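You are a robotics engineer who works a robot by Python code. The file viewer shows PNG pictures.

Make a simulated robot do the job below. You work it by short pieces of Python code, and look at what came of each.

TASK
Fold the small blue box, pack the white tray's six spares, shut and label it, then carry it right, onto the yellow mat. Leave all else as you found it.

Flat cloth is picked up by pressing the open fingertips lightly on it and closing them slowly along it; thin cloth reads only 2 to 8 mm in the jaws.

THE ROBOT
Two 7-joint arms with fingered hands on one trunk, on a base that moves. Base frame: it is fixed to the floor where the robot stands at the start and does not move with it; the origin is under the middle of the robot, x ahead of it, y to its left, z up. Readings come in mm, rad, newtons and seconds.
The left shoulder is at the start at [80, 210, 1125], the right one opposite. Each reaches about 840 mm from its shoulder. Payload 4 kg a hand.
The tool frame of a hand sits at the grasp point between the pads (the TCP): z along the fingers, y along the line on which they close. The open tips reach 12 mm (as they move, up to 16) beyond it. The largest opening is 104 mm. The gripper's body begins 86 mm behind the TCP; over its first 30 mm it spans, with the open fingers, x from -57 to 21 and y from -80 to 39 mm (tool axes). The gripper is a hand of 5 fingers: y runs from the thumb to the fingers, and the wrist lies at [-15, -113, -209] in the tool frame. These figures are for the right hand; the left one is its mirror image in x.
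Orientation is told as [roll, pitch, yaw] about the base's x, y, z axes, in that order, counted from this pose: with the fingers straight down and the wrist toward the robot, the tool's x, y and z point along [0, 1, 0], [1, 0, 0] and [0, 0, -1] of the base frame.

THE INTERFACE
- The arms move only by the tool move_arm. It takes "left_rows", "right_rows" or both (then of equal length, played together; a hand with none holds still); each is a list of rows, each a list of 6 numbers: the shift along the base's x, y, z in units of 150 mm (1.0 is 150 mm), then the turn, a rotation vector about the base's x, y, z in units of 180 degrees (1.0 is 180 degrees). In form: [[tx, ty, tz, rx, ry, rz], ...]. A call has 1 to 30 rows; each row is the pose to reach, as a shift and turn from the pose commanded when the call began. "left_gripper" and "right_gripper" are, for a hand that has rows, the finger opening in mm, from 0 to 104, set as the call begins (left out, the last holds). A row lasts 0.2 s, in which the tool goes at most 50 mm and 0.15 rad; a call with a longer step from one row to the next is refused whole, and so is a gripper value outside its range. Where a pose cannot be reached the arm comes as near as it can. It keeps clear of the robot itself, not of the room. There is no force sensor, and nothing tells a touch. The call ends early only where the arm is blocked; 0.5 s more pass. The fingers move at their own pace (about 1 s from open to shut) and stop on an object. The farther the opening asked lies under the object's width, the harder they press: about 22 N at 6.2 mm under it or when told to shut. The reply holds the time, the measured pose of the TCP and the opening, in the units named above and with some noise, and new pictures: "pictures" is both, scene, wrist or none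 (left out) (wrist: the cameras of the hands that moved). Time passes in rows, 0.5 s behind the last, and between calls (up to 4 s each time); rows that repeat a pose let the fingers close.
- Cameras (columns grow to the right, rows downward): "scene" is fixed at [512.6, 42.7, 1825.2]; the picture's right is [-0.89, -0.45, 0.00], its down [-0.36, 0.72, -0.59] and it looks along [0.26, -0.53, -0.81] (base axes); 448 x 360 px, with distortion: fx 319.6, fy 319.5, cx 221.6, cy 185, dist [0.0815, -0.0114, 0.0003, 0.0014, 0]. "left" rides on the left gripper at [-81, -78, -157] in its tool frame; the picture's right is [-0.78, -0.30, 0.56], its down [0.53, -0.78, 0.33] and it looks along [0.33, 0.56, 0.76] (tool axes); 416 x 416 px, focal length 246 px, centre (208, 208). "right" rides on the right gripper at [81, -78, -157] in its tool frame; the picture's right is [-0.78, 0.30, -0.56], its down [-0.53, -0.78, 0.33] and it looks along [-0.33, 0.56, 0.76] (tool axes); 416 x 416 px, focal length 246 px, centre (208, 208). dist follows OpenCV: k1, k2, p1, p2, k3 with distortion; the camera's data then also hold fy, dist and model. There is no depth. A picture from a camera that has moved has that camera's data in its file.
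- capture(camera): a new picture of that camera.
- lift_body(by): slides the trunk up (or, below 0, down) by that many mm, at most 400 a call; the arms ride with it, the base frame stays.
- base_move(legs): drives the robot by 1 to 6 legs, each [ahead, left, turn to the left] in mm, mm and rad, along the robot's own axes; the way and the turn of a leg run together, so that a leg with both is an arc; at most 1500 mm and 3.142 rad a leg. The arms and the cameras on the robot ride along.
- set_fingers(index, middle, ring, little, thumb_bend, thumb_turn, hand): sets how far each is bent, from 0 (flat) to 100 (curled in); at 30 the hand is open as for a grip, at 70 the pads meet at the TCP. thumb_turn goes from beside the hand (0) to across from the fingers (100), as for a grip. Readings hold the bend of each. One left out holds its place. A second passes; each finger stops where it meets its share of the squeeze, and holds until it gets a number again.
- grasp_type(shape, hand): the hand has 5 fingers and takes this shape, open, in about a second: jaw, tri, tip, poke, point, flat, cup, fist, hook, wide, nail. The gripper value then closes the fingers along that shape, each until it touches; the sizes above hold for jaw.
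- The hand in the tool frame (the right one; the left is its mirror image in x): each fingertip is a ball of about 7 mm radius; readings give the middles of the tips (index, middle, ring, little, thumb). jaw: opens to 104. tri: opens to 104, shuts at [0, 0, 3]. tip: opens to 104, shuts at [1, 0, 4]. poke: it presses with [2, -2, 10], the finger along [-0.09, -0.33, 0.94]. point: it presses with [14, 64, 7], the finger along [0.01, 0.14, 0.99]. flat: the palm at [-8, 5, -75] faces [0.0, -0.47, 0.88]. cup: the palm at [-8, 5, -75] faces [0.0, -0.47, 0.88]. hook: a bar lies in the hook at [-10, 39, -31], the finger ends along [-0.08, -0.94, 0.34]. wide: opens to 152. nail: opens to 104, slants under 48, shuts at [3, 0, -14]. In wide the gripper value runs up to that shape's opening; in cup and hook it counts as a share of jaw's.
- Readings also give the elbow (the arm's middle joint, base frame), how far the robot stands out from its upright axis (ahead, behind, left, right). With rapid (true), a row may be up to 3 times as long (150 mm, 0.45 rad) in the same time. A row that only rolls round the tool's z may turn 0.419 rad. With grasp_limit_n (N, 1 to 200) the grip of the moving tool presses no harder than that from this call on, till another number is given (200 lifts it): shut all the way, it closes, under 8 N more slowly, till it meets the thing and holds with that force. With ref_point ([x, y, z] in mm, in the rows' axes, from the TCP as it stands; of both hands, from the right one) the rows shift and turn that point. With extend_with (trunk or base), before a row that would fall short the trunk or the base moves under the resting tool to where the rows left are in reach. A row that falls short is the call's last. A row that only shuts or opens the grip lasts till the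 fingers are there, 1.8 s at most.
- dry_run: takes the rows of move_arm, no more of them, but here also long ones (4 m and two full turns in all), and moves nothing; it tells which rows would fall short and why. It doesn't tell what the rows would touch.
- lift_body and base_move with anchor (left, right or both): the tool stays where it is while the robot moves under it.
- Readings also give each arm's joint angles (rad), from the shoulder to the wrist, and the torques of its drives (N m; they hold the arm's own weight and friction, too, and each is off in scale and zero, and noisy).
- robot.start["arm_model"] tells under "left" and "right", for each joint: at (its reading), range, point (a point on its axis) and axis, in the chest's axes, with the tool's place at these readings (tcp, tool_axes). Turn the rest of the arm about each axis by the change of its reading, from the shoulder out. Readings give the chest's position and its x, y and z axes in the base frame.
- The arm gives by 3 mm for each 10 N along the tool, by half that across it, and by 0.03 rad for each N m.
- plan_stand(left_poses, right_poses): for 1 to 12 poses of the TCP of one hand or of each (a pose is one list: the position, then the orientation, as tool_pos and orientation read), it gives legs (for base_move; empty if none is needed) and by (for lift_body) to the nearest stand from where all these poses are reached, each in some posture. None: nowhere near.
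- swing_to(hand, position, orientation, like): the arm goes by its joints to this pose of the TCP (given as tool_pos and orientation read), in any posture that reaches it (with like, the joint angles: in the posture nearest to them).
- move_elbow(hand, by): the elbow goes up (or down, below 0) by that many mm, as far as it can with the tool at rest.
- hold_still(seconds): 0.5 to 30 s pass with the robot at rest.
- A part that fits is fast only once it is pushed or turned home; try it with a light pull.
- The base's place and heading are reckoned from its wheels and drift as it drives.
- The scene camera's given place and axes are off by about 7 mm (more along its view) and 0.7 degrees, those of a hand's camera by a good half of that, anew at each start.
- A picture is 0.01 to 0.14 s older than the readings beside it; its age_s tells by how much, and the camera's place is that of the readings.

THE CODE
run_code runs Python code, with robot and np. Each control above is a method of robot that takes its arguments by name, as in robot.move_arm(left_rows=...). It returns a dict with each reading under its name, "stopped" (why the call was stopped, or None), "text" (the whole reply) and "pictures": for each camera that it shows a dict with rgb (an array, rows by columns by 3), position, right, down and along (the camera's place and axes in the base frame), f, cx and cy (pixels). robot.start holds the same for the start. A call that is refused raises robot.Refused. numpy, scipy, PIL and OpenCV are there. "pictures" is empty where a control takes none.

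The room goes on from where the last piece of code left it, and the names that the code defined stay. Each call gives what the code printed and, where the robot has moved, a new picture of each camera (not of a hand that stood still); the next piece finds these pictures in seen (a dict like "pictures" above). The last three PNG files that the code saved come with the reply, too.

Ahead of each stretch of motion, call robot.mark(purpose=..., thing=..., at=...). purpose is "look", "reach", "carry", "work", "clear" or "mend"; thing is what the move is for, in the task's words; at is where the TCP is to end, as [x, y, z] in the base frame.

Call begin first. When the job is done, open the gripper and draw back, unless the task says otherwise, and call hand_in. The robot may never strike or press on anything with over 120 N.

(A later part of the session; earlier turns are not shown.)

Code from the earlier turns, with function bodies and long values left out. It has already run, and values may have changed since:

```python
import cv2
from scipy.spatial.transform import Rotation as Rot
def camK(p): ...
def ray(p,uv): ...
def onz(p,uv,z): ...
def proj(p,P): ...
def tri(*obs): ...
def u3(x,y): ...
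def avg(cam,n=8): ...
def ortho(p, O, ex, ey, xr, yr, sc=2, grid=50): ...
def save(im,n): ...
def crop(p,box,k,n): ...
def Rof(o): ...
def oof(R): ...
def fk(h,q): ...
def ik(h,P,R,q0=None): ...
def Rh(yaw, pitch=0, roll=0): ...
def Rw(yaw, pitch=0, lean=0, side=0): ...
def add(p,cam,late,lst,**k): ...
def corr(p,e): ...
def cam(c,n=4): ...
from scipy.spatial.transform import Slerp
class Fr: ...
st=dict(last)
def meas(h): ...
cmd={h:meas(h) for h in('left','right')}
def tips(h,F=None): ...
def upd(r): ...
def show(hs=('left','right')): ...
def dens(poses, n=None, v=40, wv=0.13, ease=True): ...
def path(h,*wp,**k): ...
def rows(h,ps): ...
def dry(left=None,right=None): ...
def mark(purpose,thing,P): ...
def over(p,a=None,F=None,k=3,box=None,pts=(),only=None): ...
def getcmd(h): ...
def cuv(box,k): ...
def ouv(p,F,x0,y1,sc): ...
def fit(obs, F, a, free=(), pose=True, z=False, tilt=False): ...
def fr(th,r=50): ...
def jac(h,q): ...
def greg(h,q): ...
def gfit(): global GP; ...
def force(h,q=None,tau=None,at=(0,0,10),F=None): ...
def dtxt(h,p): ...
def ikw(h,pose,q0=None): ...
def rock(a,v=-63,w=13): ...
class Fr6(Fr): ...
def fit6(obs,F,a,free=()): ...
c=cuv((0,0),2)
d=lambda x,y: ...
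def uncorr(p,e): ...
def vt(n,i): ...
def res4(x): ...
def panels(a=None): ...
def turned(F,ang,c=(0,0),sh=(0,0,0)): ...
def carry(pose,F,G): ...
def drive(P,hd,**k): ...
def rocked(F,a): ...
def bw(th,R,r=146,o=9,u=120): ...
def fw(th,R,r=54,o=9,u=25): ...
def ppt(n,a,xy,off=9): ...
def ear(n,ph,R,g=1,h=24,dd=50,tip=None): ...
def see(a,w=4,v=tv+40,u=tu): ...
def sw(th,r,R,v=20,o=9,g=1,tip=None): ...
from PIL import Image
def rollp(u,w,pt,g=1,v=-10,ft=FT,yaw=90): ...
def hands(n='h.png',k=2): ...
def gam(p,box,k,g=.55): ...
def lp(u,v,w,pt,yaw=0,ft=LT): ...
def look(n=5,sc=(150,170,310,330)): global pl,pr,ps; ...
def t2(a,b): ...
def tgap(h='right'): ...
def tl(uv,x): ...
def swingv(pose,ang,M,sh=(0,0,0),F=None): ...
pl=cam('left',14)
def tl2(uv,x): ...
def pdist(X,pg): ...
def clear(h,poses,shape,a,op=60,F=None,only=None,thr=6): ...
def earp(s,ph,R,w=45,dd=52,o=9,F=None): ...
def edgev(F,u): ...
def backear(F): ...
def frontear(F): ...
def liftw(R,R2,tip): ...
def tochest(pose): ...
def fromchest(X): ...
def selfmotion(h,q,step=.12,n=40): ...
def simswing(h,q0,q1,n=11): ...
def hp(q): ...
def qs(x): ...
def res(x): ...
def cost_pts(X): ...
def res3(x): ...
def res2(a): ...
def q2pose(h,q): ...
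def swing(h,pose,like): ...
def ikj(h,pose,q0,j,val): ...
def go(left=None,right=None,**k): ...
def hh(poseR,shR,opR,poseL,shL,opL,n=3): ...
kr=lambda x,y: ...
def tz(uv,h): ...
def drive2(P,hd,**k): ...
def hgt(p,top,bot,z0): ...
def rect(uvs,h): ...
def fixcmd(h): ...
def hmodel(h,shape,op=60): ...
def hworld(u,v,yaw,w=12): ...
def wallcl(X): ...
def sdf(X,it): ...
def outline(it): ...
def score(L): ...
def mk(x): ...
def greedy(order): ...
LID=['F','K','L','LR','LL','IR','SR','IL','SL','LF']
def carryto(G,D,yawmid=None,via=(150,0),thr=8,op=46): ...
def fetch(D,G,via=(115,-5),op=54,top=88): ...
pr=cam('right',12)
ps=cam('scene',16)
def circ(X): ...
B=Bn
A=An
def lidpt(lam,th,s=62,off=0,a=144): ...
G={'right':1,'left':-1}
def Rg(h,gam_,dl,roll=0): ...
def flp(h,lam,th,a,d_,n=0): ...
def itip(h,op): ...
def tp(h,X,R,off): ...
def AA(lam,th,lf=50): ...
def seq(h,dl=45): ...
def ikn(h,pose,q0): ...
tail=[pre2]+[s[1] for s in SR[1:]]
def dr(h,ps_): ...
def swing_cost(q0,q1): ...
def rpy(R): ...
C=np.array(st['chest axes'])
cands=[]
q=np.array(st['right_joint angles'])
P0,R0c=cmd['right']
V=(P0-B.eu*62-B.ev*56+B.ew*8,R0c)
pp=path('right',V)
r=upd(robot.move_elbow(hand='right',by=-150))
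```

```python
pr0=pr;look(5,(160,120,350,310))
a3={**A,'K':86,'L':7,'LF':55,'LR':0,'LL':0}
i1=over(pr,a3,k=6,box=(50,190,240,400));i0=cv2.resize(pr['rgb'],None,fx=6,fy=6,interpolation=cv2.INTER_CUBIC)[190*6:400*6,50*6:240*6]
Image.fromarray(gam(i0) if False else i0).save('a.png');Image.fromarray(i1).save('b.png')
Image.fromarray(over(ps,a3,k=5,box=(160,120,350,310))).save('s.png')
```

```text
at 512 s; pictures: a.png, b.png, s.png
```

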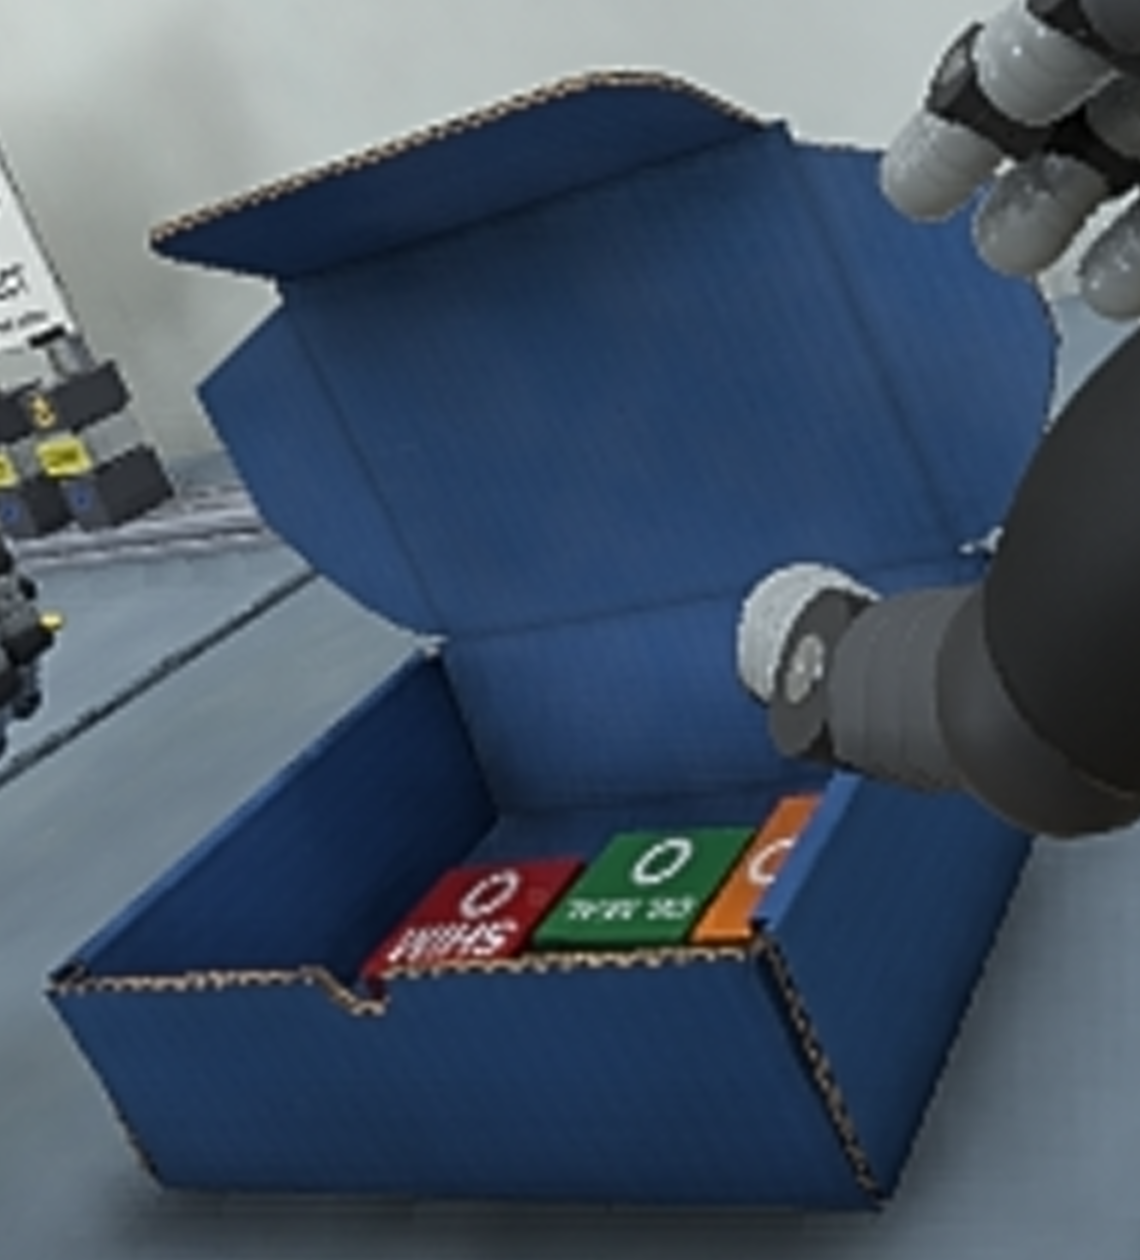

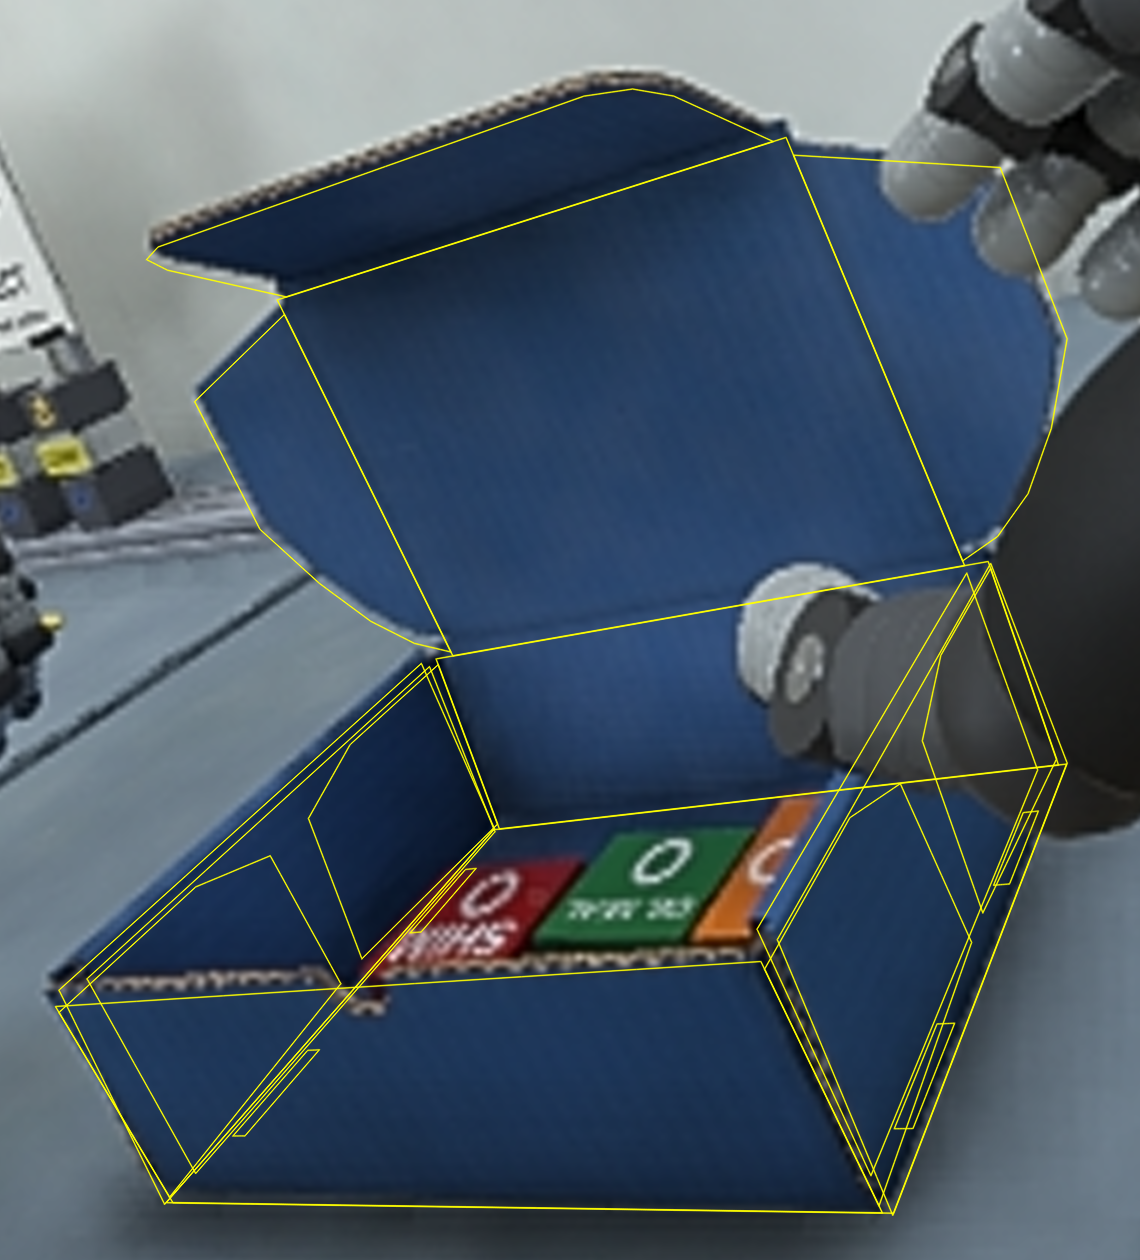

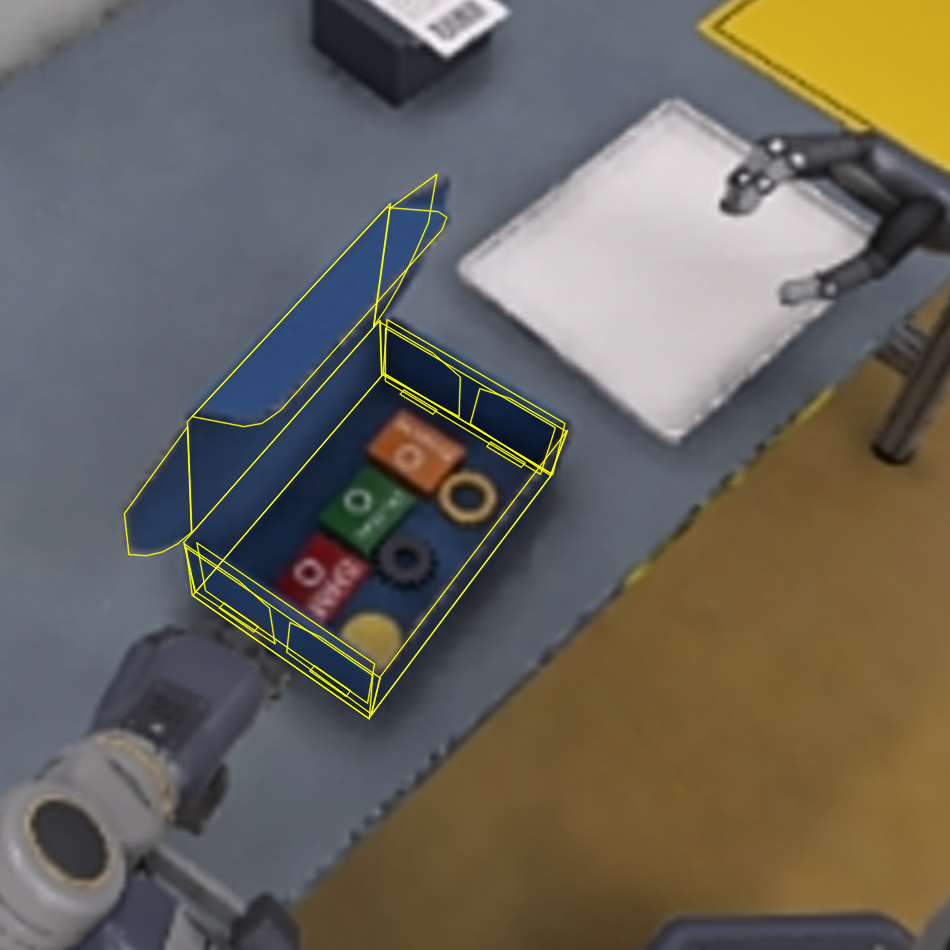

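```python
Hh=np.array([78.6,67.6]);SR,SL=seq('right'),seq('left');a3=AA(3,3,55)
def mid(p0,p1,t): return Slerp([0,1],Rot.from_matrix([p0[1],p1[1]]))(t).as_matrix()
preR=SR[0][1];preL=SL[0][1]
preR=(preR[0]-preR[1][:,2]*12,preR[1]);preL=(preL[0]-preL[1][:,2]*12,preL[1])
P0,R0c=cmd['right']
pr_=path('right',(P0-B.eu*30+B.ev*70+B.ew*6,R0c),(B.P(205,15,235),mid(cmd['right'],preR,.55)),preR,v=[25,32,30])
pl_=dens([cmd['left'],(B.P(-232,10,205),mid(cmd['left'],preL,.6)),preL],n=len(pr_))
n=max(len(pr_),len(pl_));print(len(pr_),len(pl_))
print(dr('right',pr_+[s[1] for s in SR[1:]]),dr('left',pl_+[s[1] for s in SL[1:]]))
print(clear('right',pr_,'jaw',a3,50,thr=14)[:5]);print(clear('left',pl_,'jaw',a3,50,thr=14)[:5])
```

```text
9 11
every row is in reach every row is in reach
[]
[]
at 512 s; pictures: scene
```

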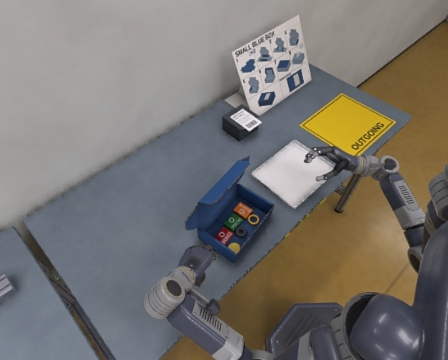

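```python
pr_=dens([cmd['right'],(P0-B.eu*30+B.ev*70+B.ew*6,R0c),(B.P(205,15,235),mid(cmd['right'],preR,.55)),preR],v=[25,32,30],n=11)
mark('reach',"box lid's side flaps",preR[0]);go(left=pl_,right=pr_,lg=50);show();print(B.loc(st['right_elbow']).round(0))
print(dr('right',[s[1] for s in SR[1:]]),dr('left',[s[1] for s in SL[1:]]))
look(5,(160,120,350,310))
im=np.hstack([over(pl,a3,k=2,only=LID+['K','F','base']),over(pr,a3,k=2,only=LID+['K','F','base'])]);Image.fromarray(im).save('o.png')
```

```text
t 514.9 stopped None
left tcp [-183.5   67.6  233.4] err [-1.   0.   1.2] rot [ 0.  -0.  -0.6] gap 50.1 bend [51.0, 51.0, 50.0, 51.0, 50.0, 100.0]
  tips [[-178.6, 100.6, 235.8], [-191.7, 98.5, 222.7], [-204.6, 99.0, 213.6], [-224.8, 99.2, 212.1], [-179.4, 35.1, 231.4]]
  q [0.681, 0.763, -0.38, 1.651, 0.927, -1.51, 0.546] tau [0.34, 10.09, 1.56, 4.21, 0.68, 1.26, -0.12]
right tcp [180.8  68.  233.1] err [-1.7  0.4  0.9] rot [0.7 0.4 0. ] gap 49.7 bend [51.0, 51.0, 51.0, 51.0, 51.0, 100.0]
  tips [[176.6, 100.2, 234.1], [188.6, 100.1, 221.5], [202.5, 98.6, 213.8], [220.7, 99.6, 210.8], [175.9, 35.5, 231.7]]
  q [-0.162, 0.944, 0.606, 1.398, 0.379, -1.744, 0.07] tau [0.31, 16.63, -4.18, 2.47, 1.31, 0.61, -0.02]
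[ 170. -238.  188.]
every row is in reach every row is in reach
at 515 s; pictures: scene, right, left, h.png, s.png, o.png
```

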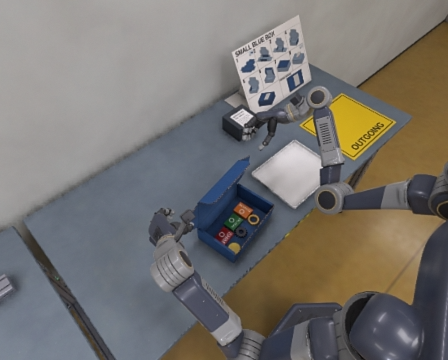

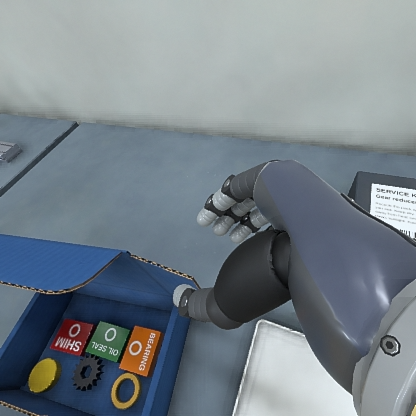

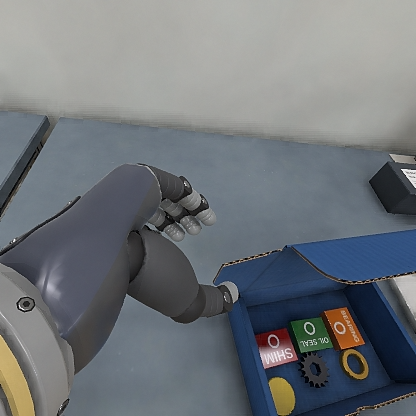

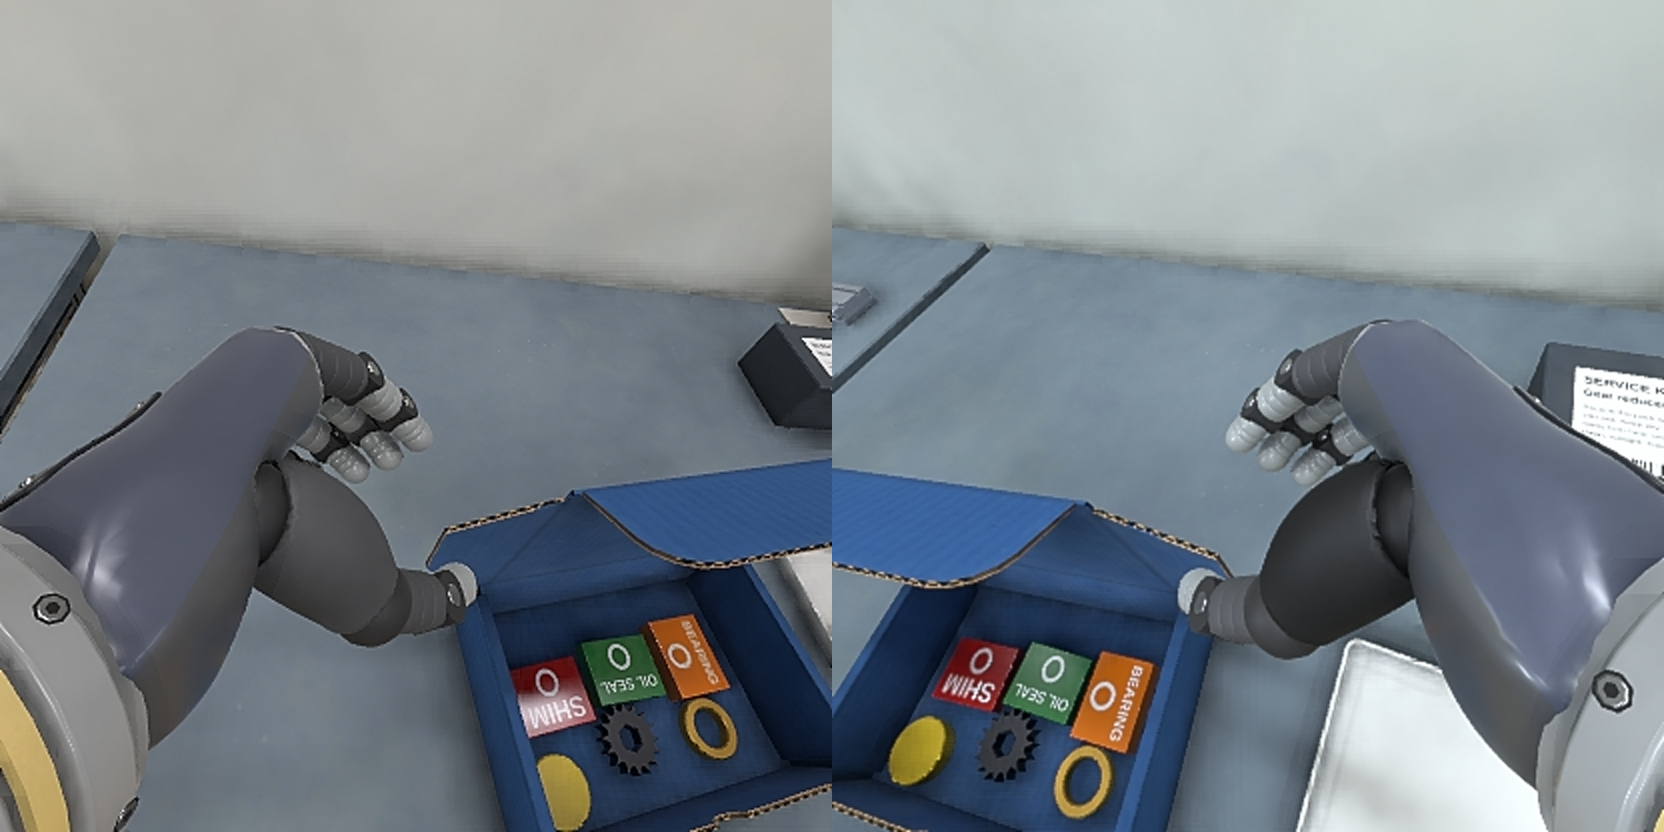

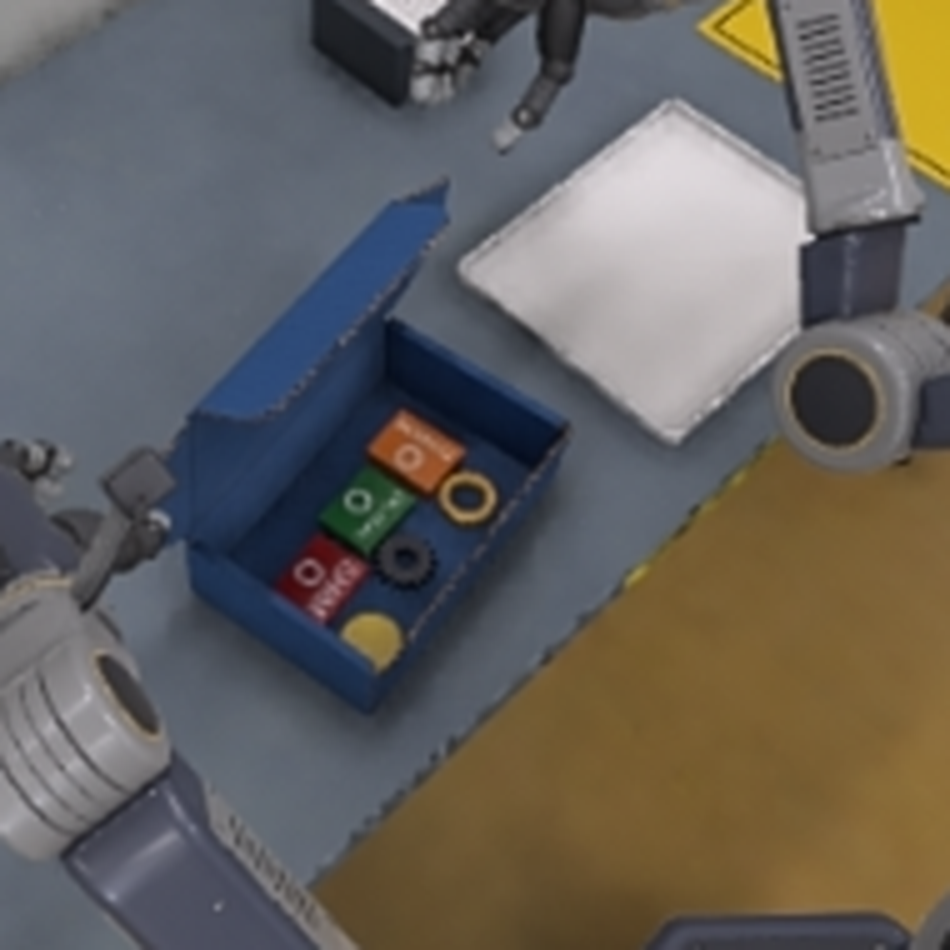

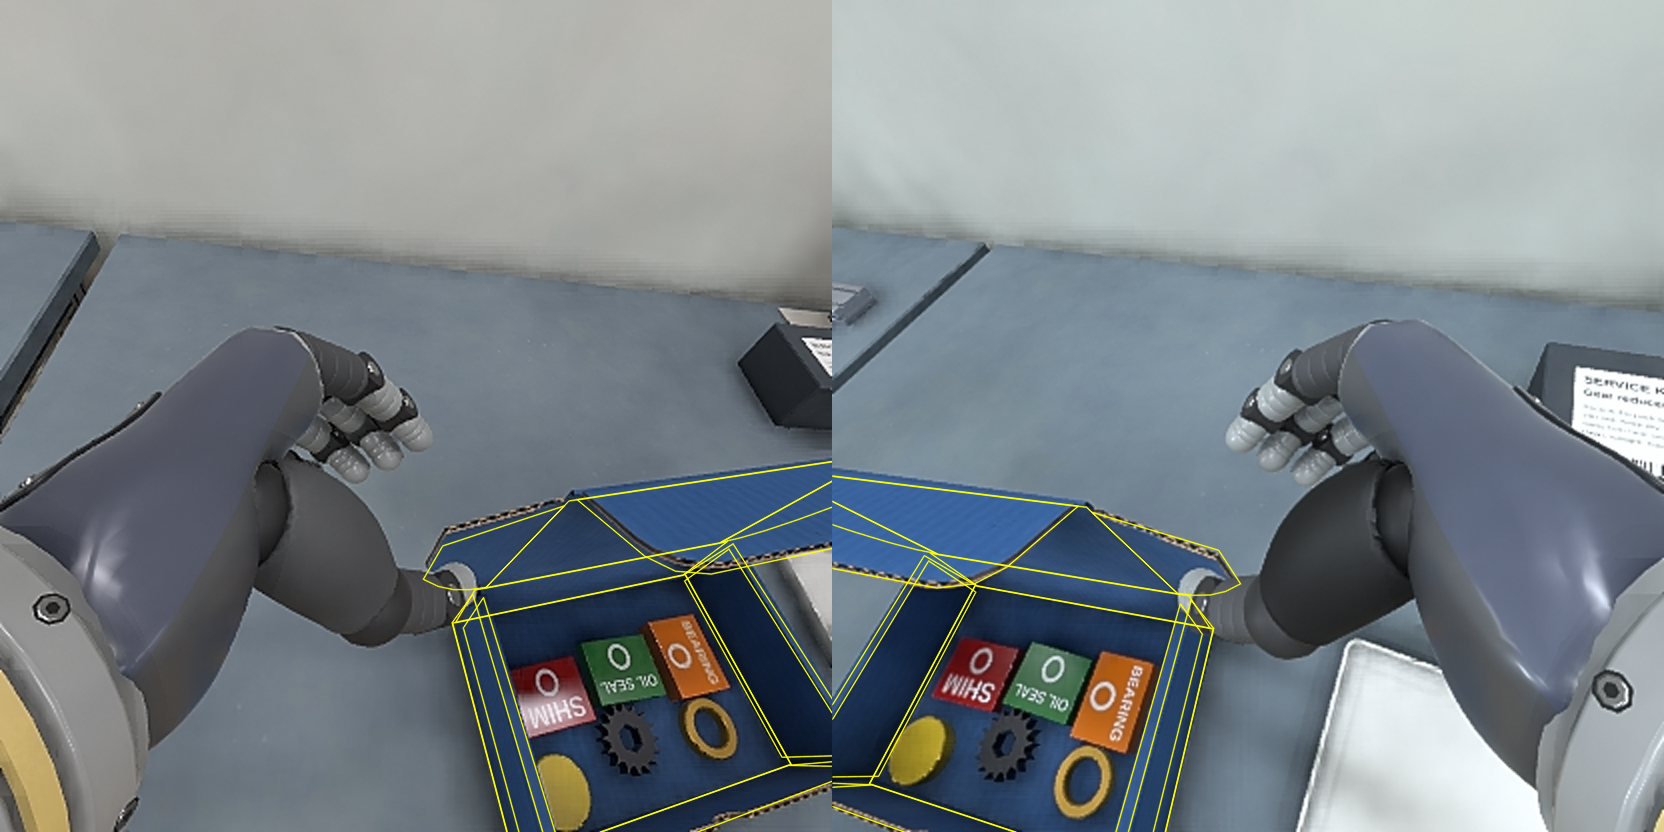

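```python
def onw(p,uv,w,F=None):
    F=F or B;o,v=ray(p,uv);t=(F.O[2]+w-o[2])/v[2];return F.loc(o+t*v).round(1)
for w0 in(0,2):
    print('L corner',onw(pl,c(573,493),212+w0),'flap top',onw(pl,c(445,531),185+w0),'flap low',onw(pl,c(429,566),132+w0))
    print('R corner',onw(pr,d(1085,505),212+w0),'flap top',onw(pr,d(1218,553),185+w0),'flap low',onw(pr,d(1235,579),132+w0))
print(panels(a3)['LL'][[6,5,4]].round(1).tolist())
for h,S_ in(('right',SR),('left',SL)):
    x=np.array(st[h+'_joint angles']);prev=cmd[h]
    for n,p,op,a in S_[1:]:
        for pp_ in dens([prev,p]): x,e=ikn(h,pp_,x)
        prev=p;print(h,n,x.round(2),round(e,1),B.loc(fromchest(fk(h,x)[2][3])).round(0))
crop(pl,(190,220,330,310),8,'a.png');crop(pr,(90,225,230,315),8,'b.png')
```

```text
L corner [-100.9   73.4  212. ] flap top [-160.    75.6  185. ] flap low [-158.    77.8  132. ]
R corner [104.   70.7 212. ] flap top [163.6  66.9 185. ] flap low [160.   73.1 132. ]
L corner [-102.2   72.4  214. ] flap top [-160.6   74.7  187. ] flap low [-158.6   77.2  134. ]
R corner [105.4  69.9 214. ] flap top [164.3  66.2 187. ] flap low [160.6  72.5 134. ]
[[-104.4, 70.6, 205.6], [-163.3, 68.6, 184.7], [-163.3, 71.4, 131.3]]
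right pinch [-0.28  0.82  0.61  1.41  0.38 -1.58  0.07] 0.0 [ 145. -269.  162.]
right th30 [-0.58  0.6   0.63  1.77 -0.02 -1.34  0.63] 0.0 [ 110. -336.  123.]
right th55 [-0.83  0.57  0.58  1.8  -0.6  -1.31  1.23] 0.0 [  86. -367.  117.]
right l3/75 [-0.9   0.47  0.55  1.94 -0.48 -1.35  1.16] 0.0 [  98. -394.  104.]
right l3/96 [-0.83  0.44  0.58  1.99 -0.24 -1.36  0.95] 0.0 [ 109. -394.  100.]
right l25/96 [-0.85  0.24  0.61  2.12 -0.07 -1.35  0.93] 0.0 [ 146. -438.   84.]
right l45/96 [-0.9   0.02  0.58  2.18 -0.05 -1.22  1.07] 0.0 [ 191. -487.   79.]
right l60/96 [-0.91 -0.13  0.54  2.17 -0.07 -1.1   1.18] 0.0 [ 223. -517.   84.]
left pinch [ 0.6   0.64 -0.45  1.66  0.81 -1.36  0.57] 0.0 [-310. -282.  127.]
left th30 [ 0.44  0.45 -0.52  1.95  0.12 -1.37  1.19] 0.0 [-273. -317.  101.]
left th55 [ 0.19  0.48 -0.61  1.93 -0.42 -1.63  1.71] 0.0 [-247. -299.  105.]
left l3/75 [ 0.17  0.41 -0.66  2.05 -0.38 -1.62  1.64] 0.0 [-244. -318.   97.]
left l3/96 [ 0.27  0.35 -0.64  2.12 -0.2  -1.51  1.44] 0.0 [-251. -339.   91.]
left l25/96 [ 0.34  0.11 -0.64  2.25 -0.19 -1.4   1.27] 0.0 [-241. -409.   79.]
left l45/96 [ 0.33 -0.14 -0.62  2.29 -0.28 -1.22  1.21] 0.0 [-225. -482.   84.]
left l60/96 [ 0.31 -0.3  -0.57  2.27 -0.31 -1.05  1.18] 0.0 [-217. -527.   97.]
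at 515 s; pictures: a.png, b.png
```

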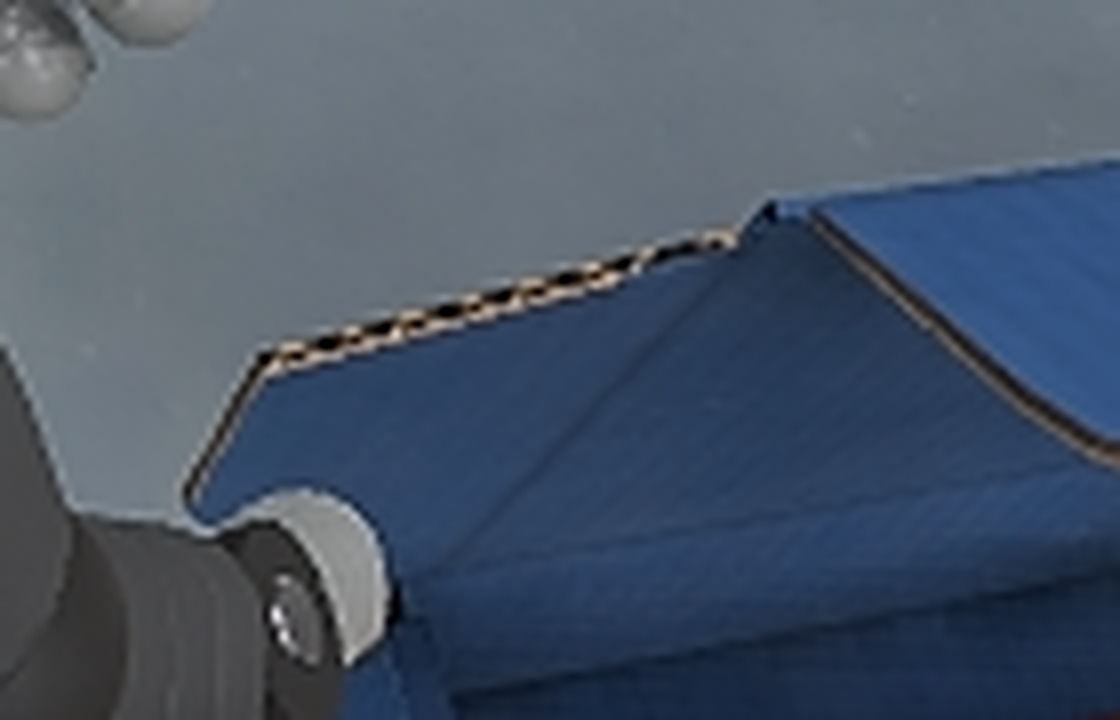

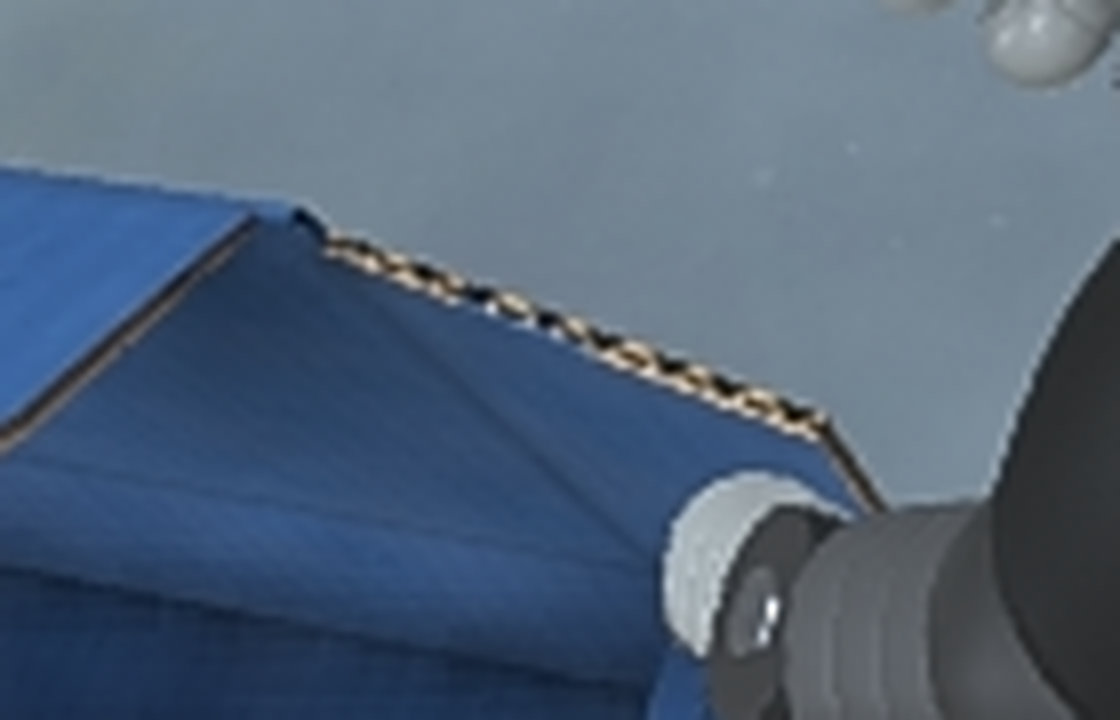

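```python
mark('reach',"box lid's side flaps",cmd['right'][0])
r=upd(robot.base_move(legs=[[-90,0,0]],anchor='both'));print(r['stopped'],st['robot x, y, heading'])
for h in cmd: cmd[h]=getcmd(h)
show();look(5,(160,120,350,310))
im=np.hstack([over(pl,a3,k=2,only=LID+['K','F','base']),over(pr,a3,k=2,only=LID+['K','F','base'])]);Image.fromarray(im).save('o.png')
for h,S_ in(('right',SR),('left',SL)):
    x=np.array(st[h+'_joint angles']);prev=cmd[h]
    for n,p,op,a in S_[1:]:
        for pp_ in dens([prev,p]): x,e=ikn(h,pp_,x)
        prev=p;print(h,n,x.round(2),round(e,1),B.loc(fromchest(fk(h,x)[2][3])).round(0))
crop(pl,(190,220,330,310),8,'a.png');crop(pr,(90,225,230,315),8,'b.png')
```

```text
None [110.4, -320.1, -0.299]
t 517.5 stopped None
left tcp [-183.7   66.5  231.8] err [ 0.2  0.3 -0.6] rot [-0.9  0.1 -0. ] gap 50.1 bend [51.0, 51.0, 50.0, 51.0, 50.0, 100.0]
  tips [[-179.0, 99.5, 234.1], [-192.1, 97.3, 221.1], [-204.9, 97.8, 212.0], [-225.2, 97.8, 210.5], [-179.5, 33.9, 229.8]]
  q [0.539, 0.958, -0.367, 1.26, 0.916, -1.34, 0.463] tau [0.51, 12.4, 1.86, 4.97, 0.62, 1.01, 0.0]
right tcp [180.8  67.6 232.1] err [-1.4  1.   0.3] rot [0.4 0.5 0.2] gap 49.7 bend [51.0, 51.0, 51.0, 51.0, 51.0, 100.0]
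  tips [[176.5, 99.8, 233.1], [188.6, 99.7, 220.5], [202.5, 98.2, 213.0], [220.7, 99.3, 210.1], [175.9, 35.1, 230.6]]
  q [-0.058, 1.161, 0.55, 0.911, 0.335, -1.496, -0.009] tau [-0.4, 18.34, -2.52, 2.83, 1.45, 0.52, 0.08]
right pinch [-0.16  1.05  0.56  0.94  0.34 -1.37 -0.01] 0.0 [ 160. -307.  215.]
right th30 [-0.44  0.82  0.58  1.39 -0.05 -1.19  0.58] 0.0 [ 104. -365.  162.]
right th55 [-0.66  0.78  0.56  1.45 -0.62 -1.14  1.21] 0.0 [  67. -394.  154.]
right l3/75 [-0.73  0.68  0.55  1.61 -0.46 -1.21  1.08] 0.0 [  70. -421.  135.]
right l3/96 [-0.67  0.66  0.56  1.66 -0.23 -1.24  0.85] 0.0 [  83. -420.  131.]
right l25/96 [-0.68  0.5   0.59  1.81 -0.07 -1.27  0.77] 0.0 [ 103. -456.  107.]
right l45/96 [-0.73  0.33  0.6   1.88 -0.03 -1.2   0.83] 0.0 [ 124. -499.   90.]
right l60/96 [-0.77  0.21  0.6   1.89  0.   -1.1   0.88] 0.0 [ 143. -528.   82.]
left pinch [ 0.46  0.86 -0.41  1.26  0.84 -1.2   0.49] 0.0 [-316. -311.  168.]
left th30 [ 0.33  0.67 -0.45  1.6   0.16 -1.24  1.21] 0.0 [-282. -344.  132.]
left th55 [ 0.11  0.69 -0.5   1.59 -0.34 -1.48  1.74] 0.0 [-246. -335.  135.]
left l3/75 [ 0.1   0.61 -0.54  1.73 -0.28 -1.48  1.65] 0.0 [-245. -353.  122.]
left l3/96 [ 0.19  0.56 -0.53  1.79 -0.1  -1.39  1.46] 0.0 [-258. -366.  115.]
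left l25/96 [ 0.27  0.39 -0.55  1.95 -0.07 -1.34  1.33] 0.0 [-262. -416.   94.]
left l45/96 [ 0.29  0.21 -0.57  2.01 -0.15 -1.25  1.31] 0.0 [-255. -467.   81.]
left l60/96 [ 0.3   0.09 -0.57  2.01 -0.19 -1.14  1.29] 0.0 [-249. -504.   78.]
at 518 s; pictures: scene, o.png, a.png, b.png
```

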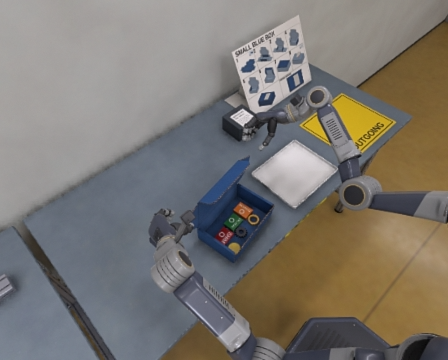

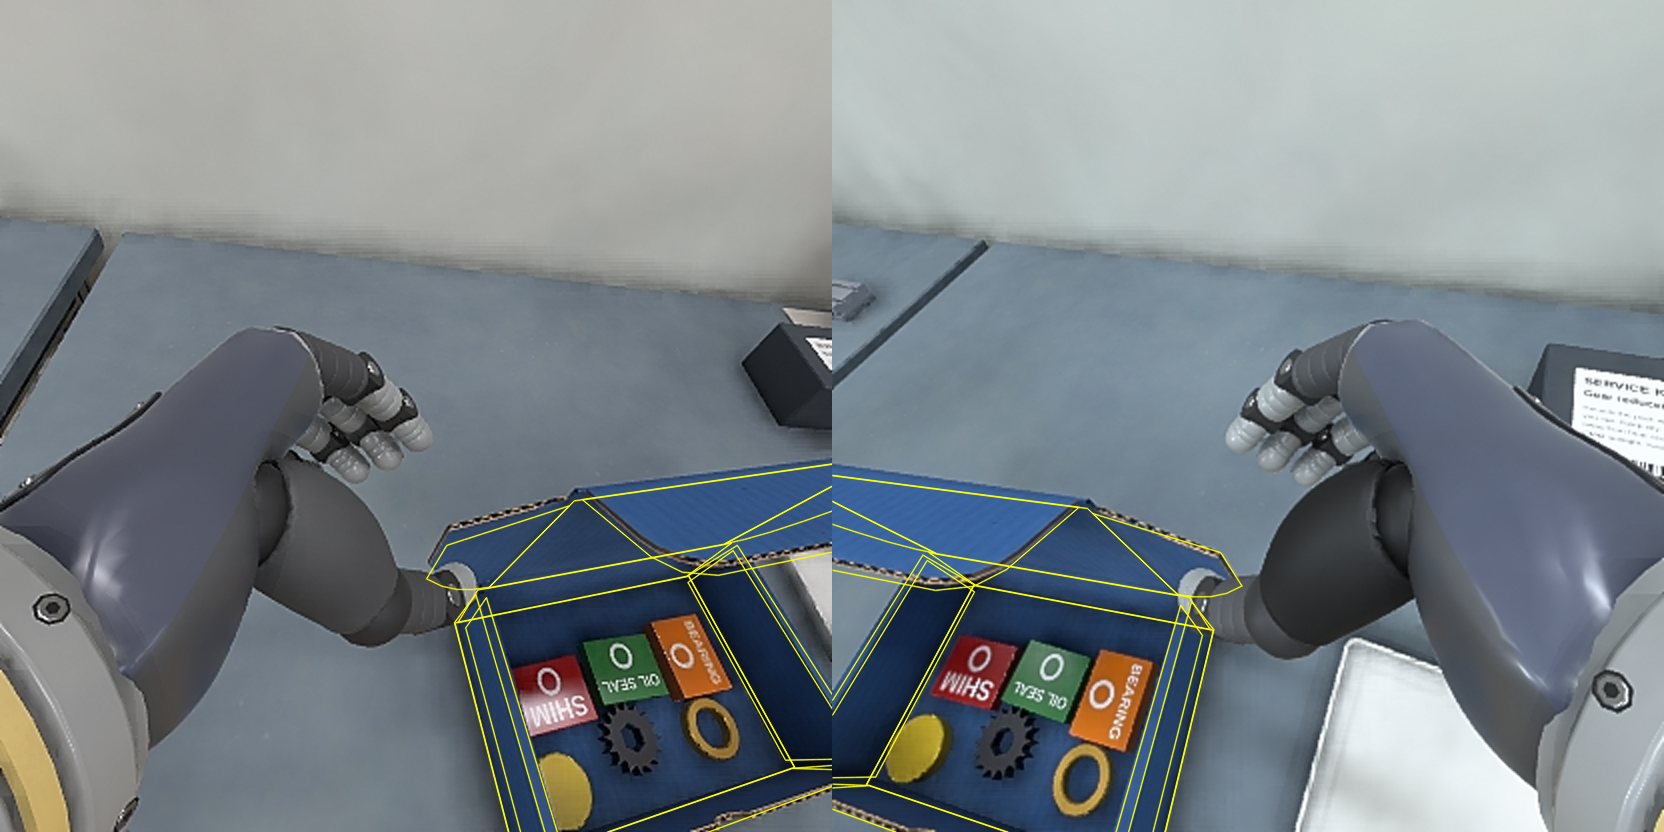

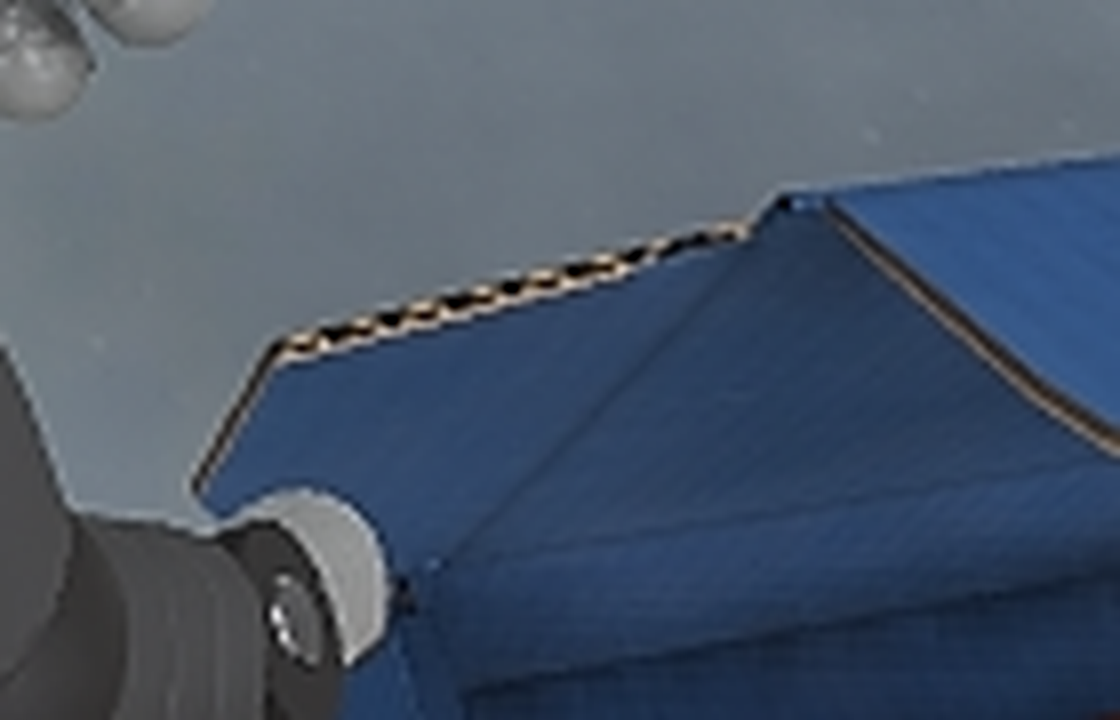

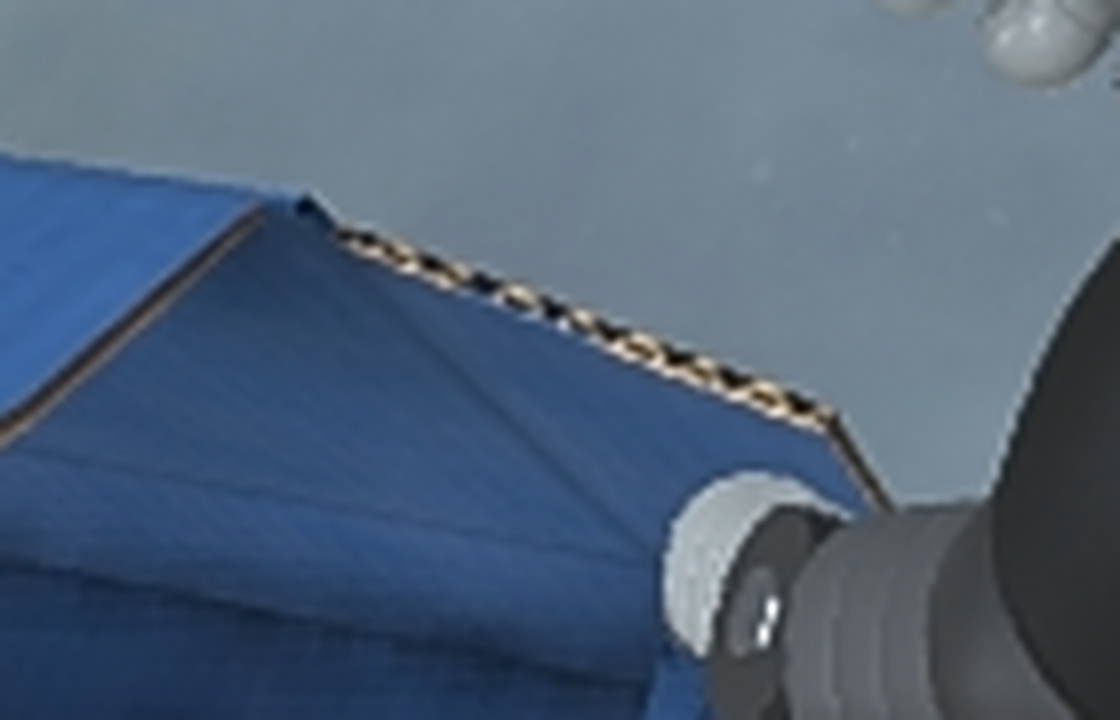

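```python
ca=cuv((190,220),8);cb=cuv((90,225),8)
Lc,Lt=onw(pl,ca(785,207),212.5),onw(pl,ca(280,352),185.5);Rc,Rt=onw(pr,cb(305,210),212.5),onw(pr,cb(832,422),185.5)
print(Lc,Lt,Rc,Rt)
OFF={'left':np.array([(Lc[0]+104.5+Lt[0]+163.3)/2,Lc[1]-71.0,0]),'right':np.array([(Rc[0]-104.5+Rt[0]-163.1)/2+1,Rc[1]-71.0-.5,0])};print(OFF)
TH0={'left':-1,'right':4}
def pinchp(h,th,lam=3,dl=45): return tp(h,flp(h,lam,th,118,25)+OFF[h],Rg(h,th+3,dl),(6*G[h],0,3.7))
pp={h:path(h,pinchp(h,TH0[h]),v=20) for h in G}
mark('reach',"box lid's side flaps",pp['right'][-1][0]);go(left=pp['left'],right=pp['right'])
for h in G: print(h,B.loc(meas(h)[0]).round(1),(B.loc(meas(h)[0])-B.loc(cmd[h][0])).round(1))
look(3,None);crop(pl,(130,160,330,340),4,'a.png');crop(pr,(86,160,286,340),4,'b.png')
Image.fromarray(np.hstack([np.array(Image.open('a.png')),np.array(Image.open('b.png'))])).save('o.png')
```

```text
[-102.1   74.1  212.5] [-159.5   76.7  185.5] [104.4  72.6 212.5] [163.6  66.8 185.5]
{'left': array([3.1, 3.1, 0. ]), 'right': array([1.2, 1.1, 0. ])}
right [136.3  71.3 181.8] [-1.2  0.3 -1.9]
left [-134.1   77.3  183. ] [-0.9  1.6 -0.8]
at 519 s; pictures: scene, right, left, a.png, b.png, o.png
```

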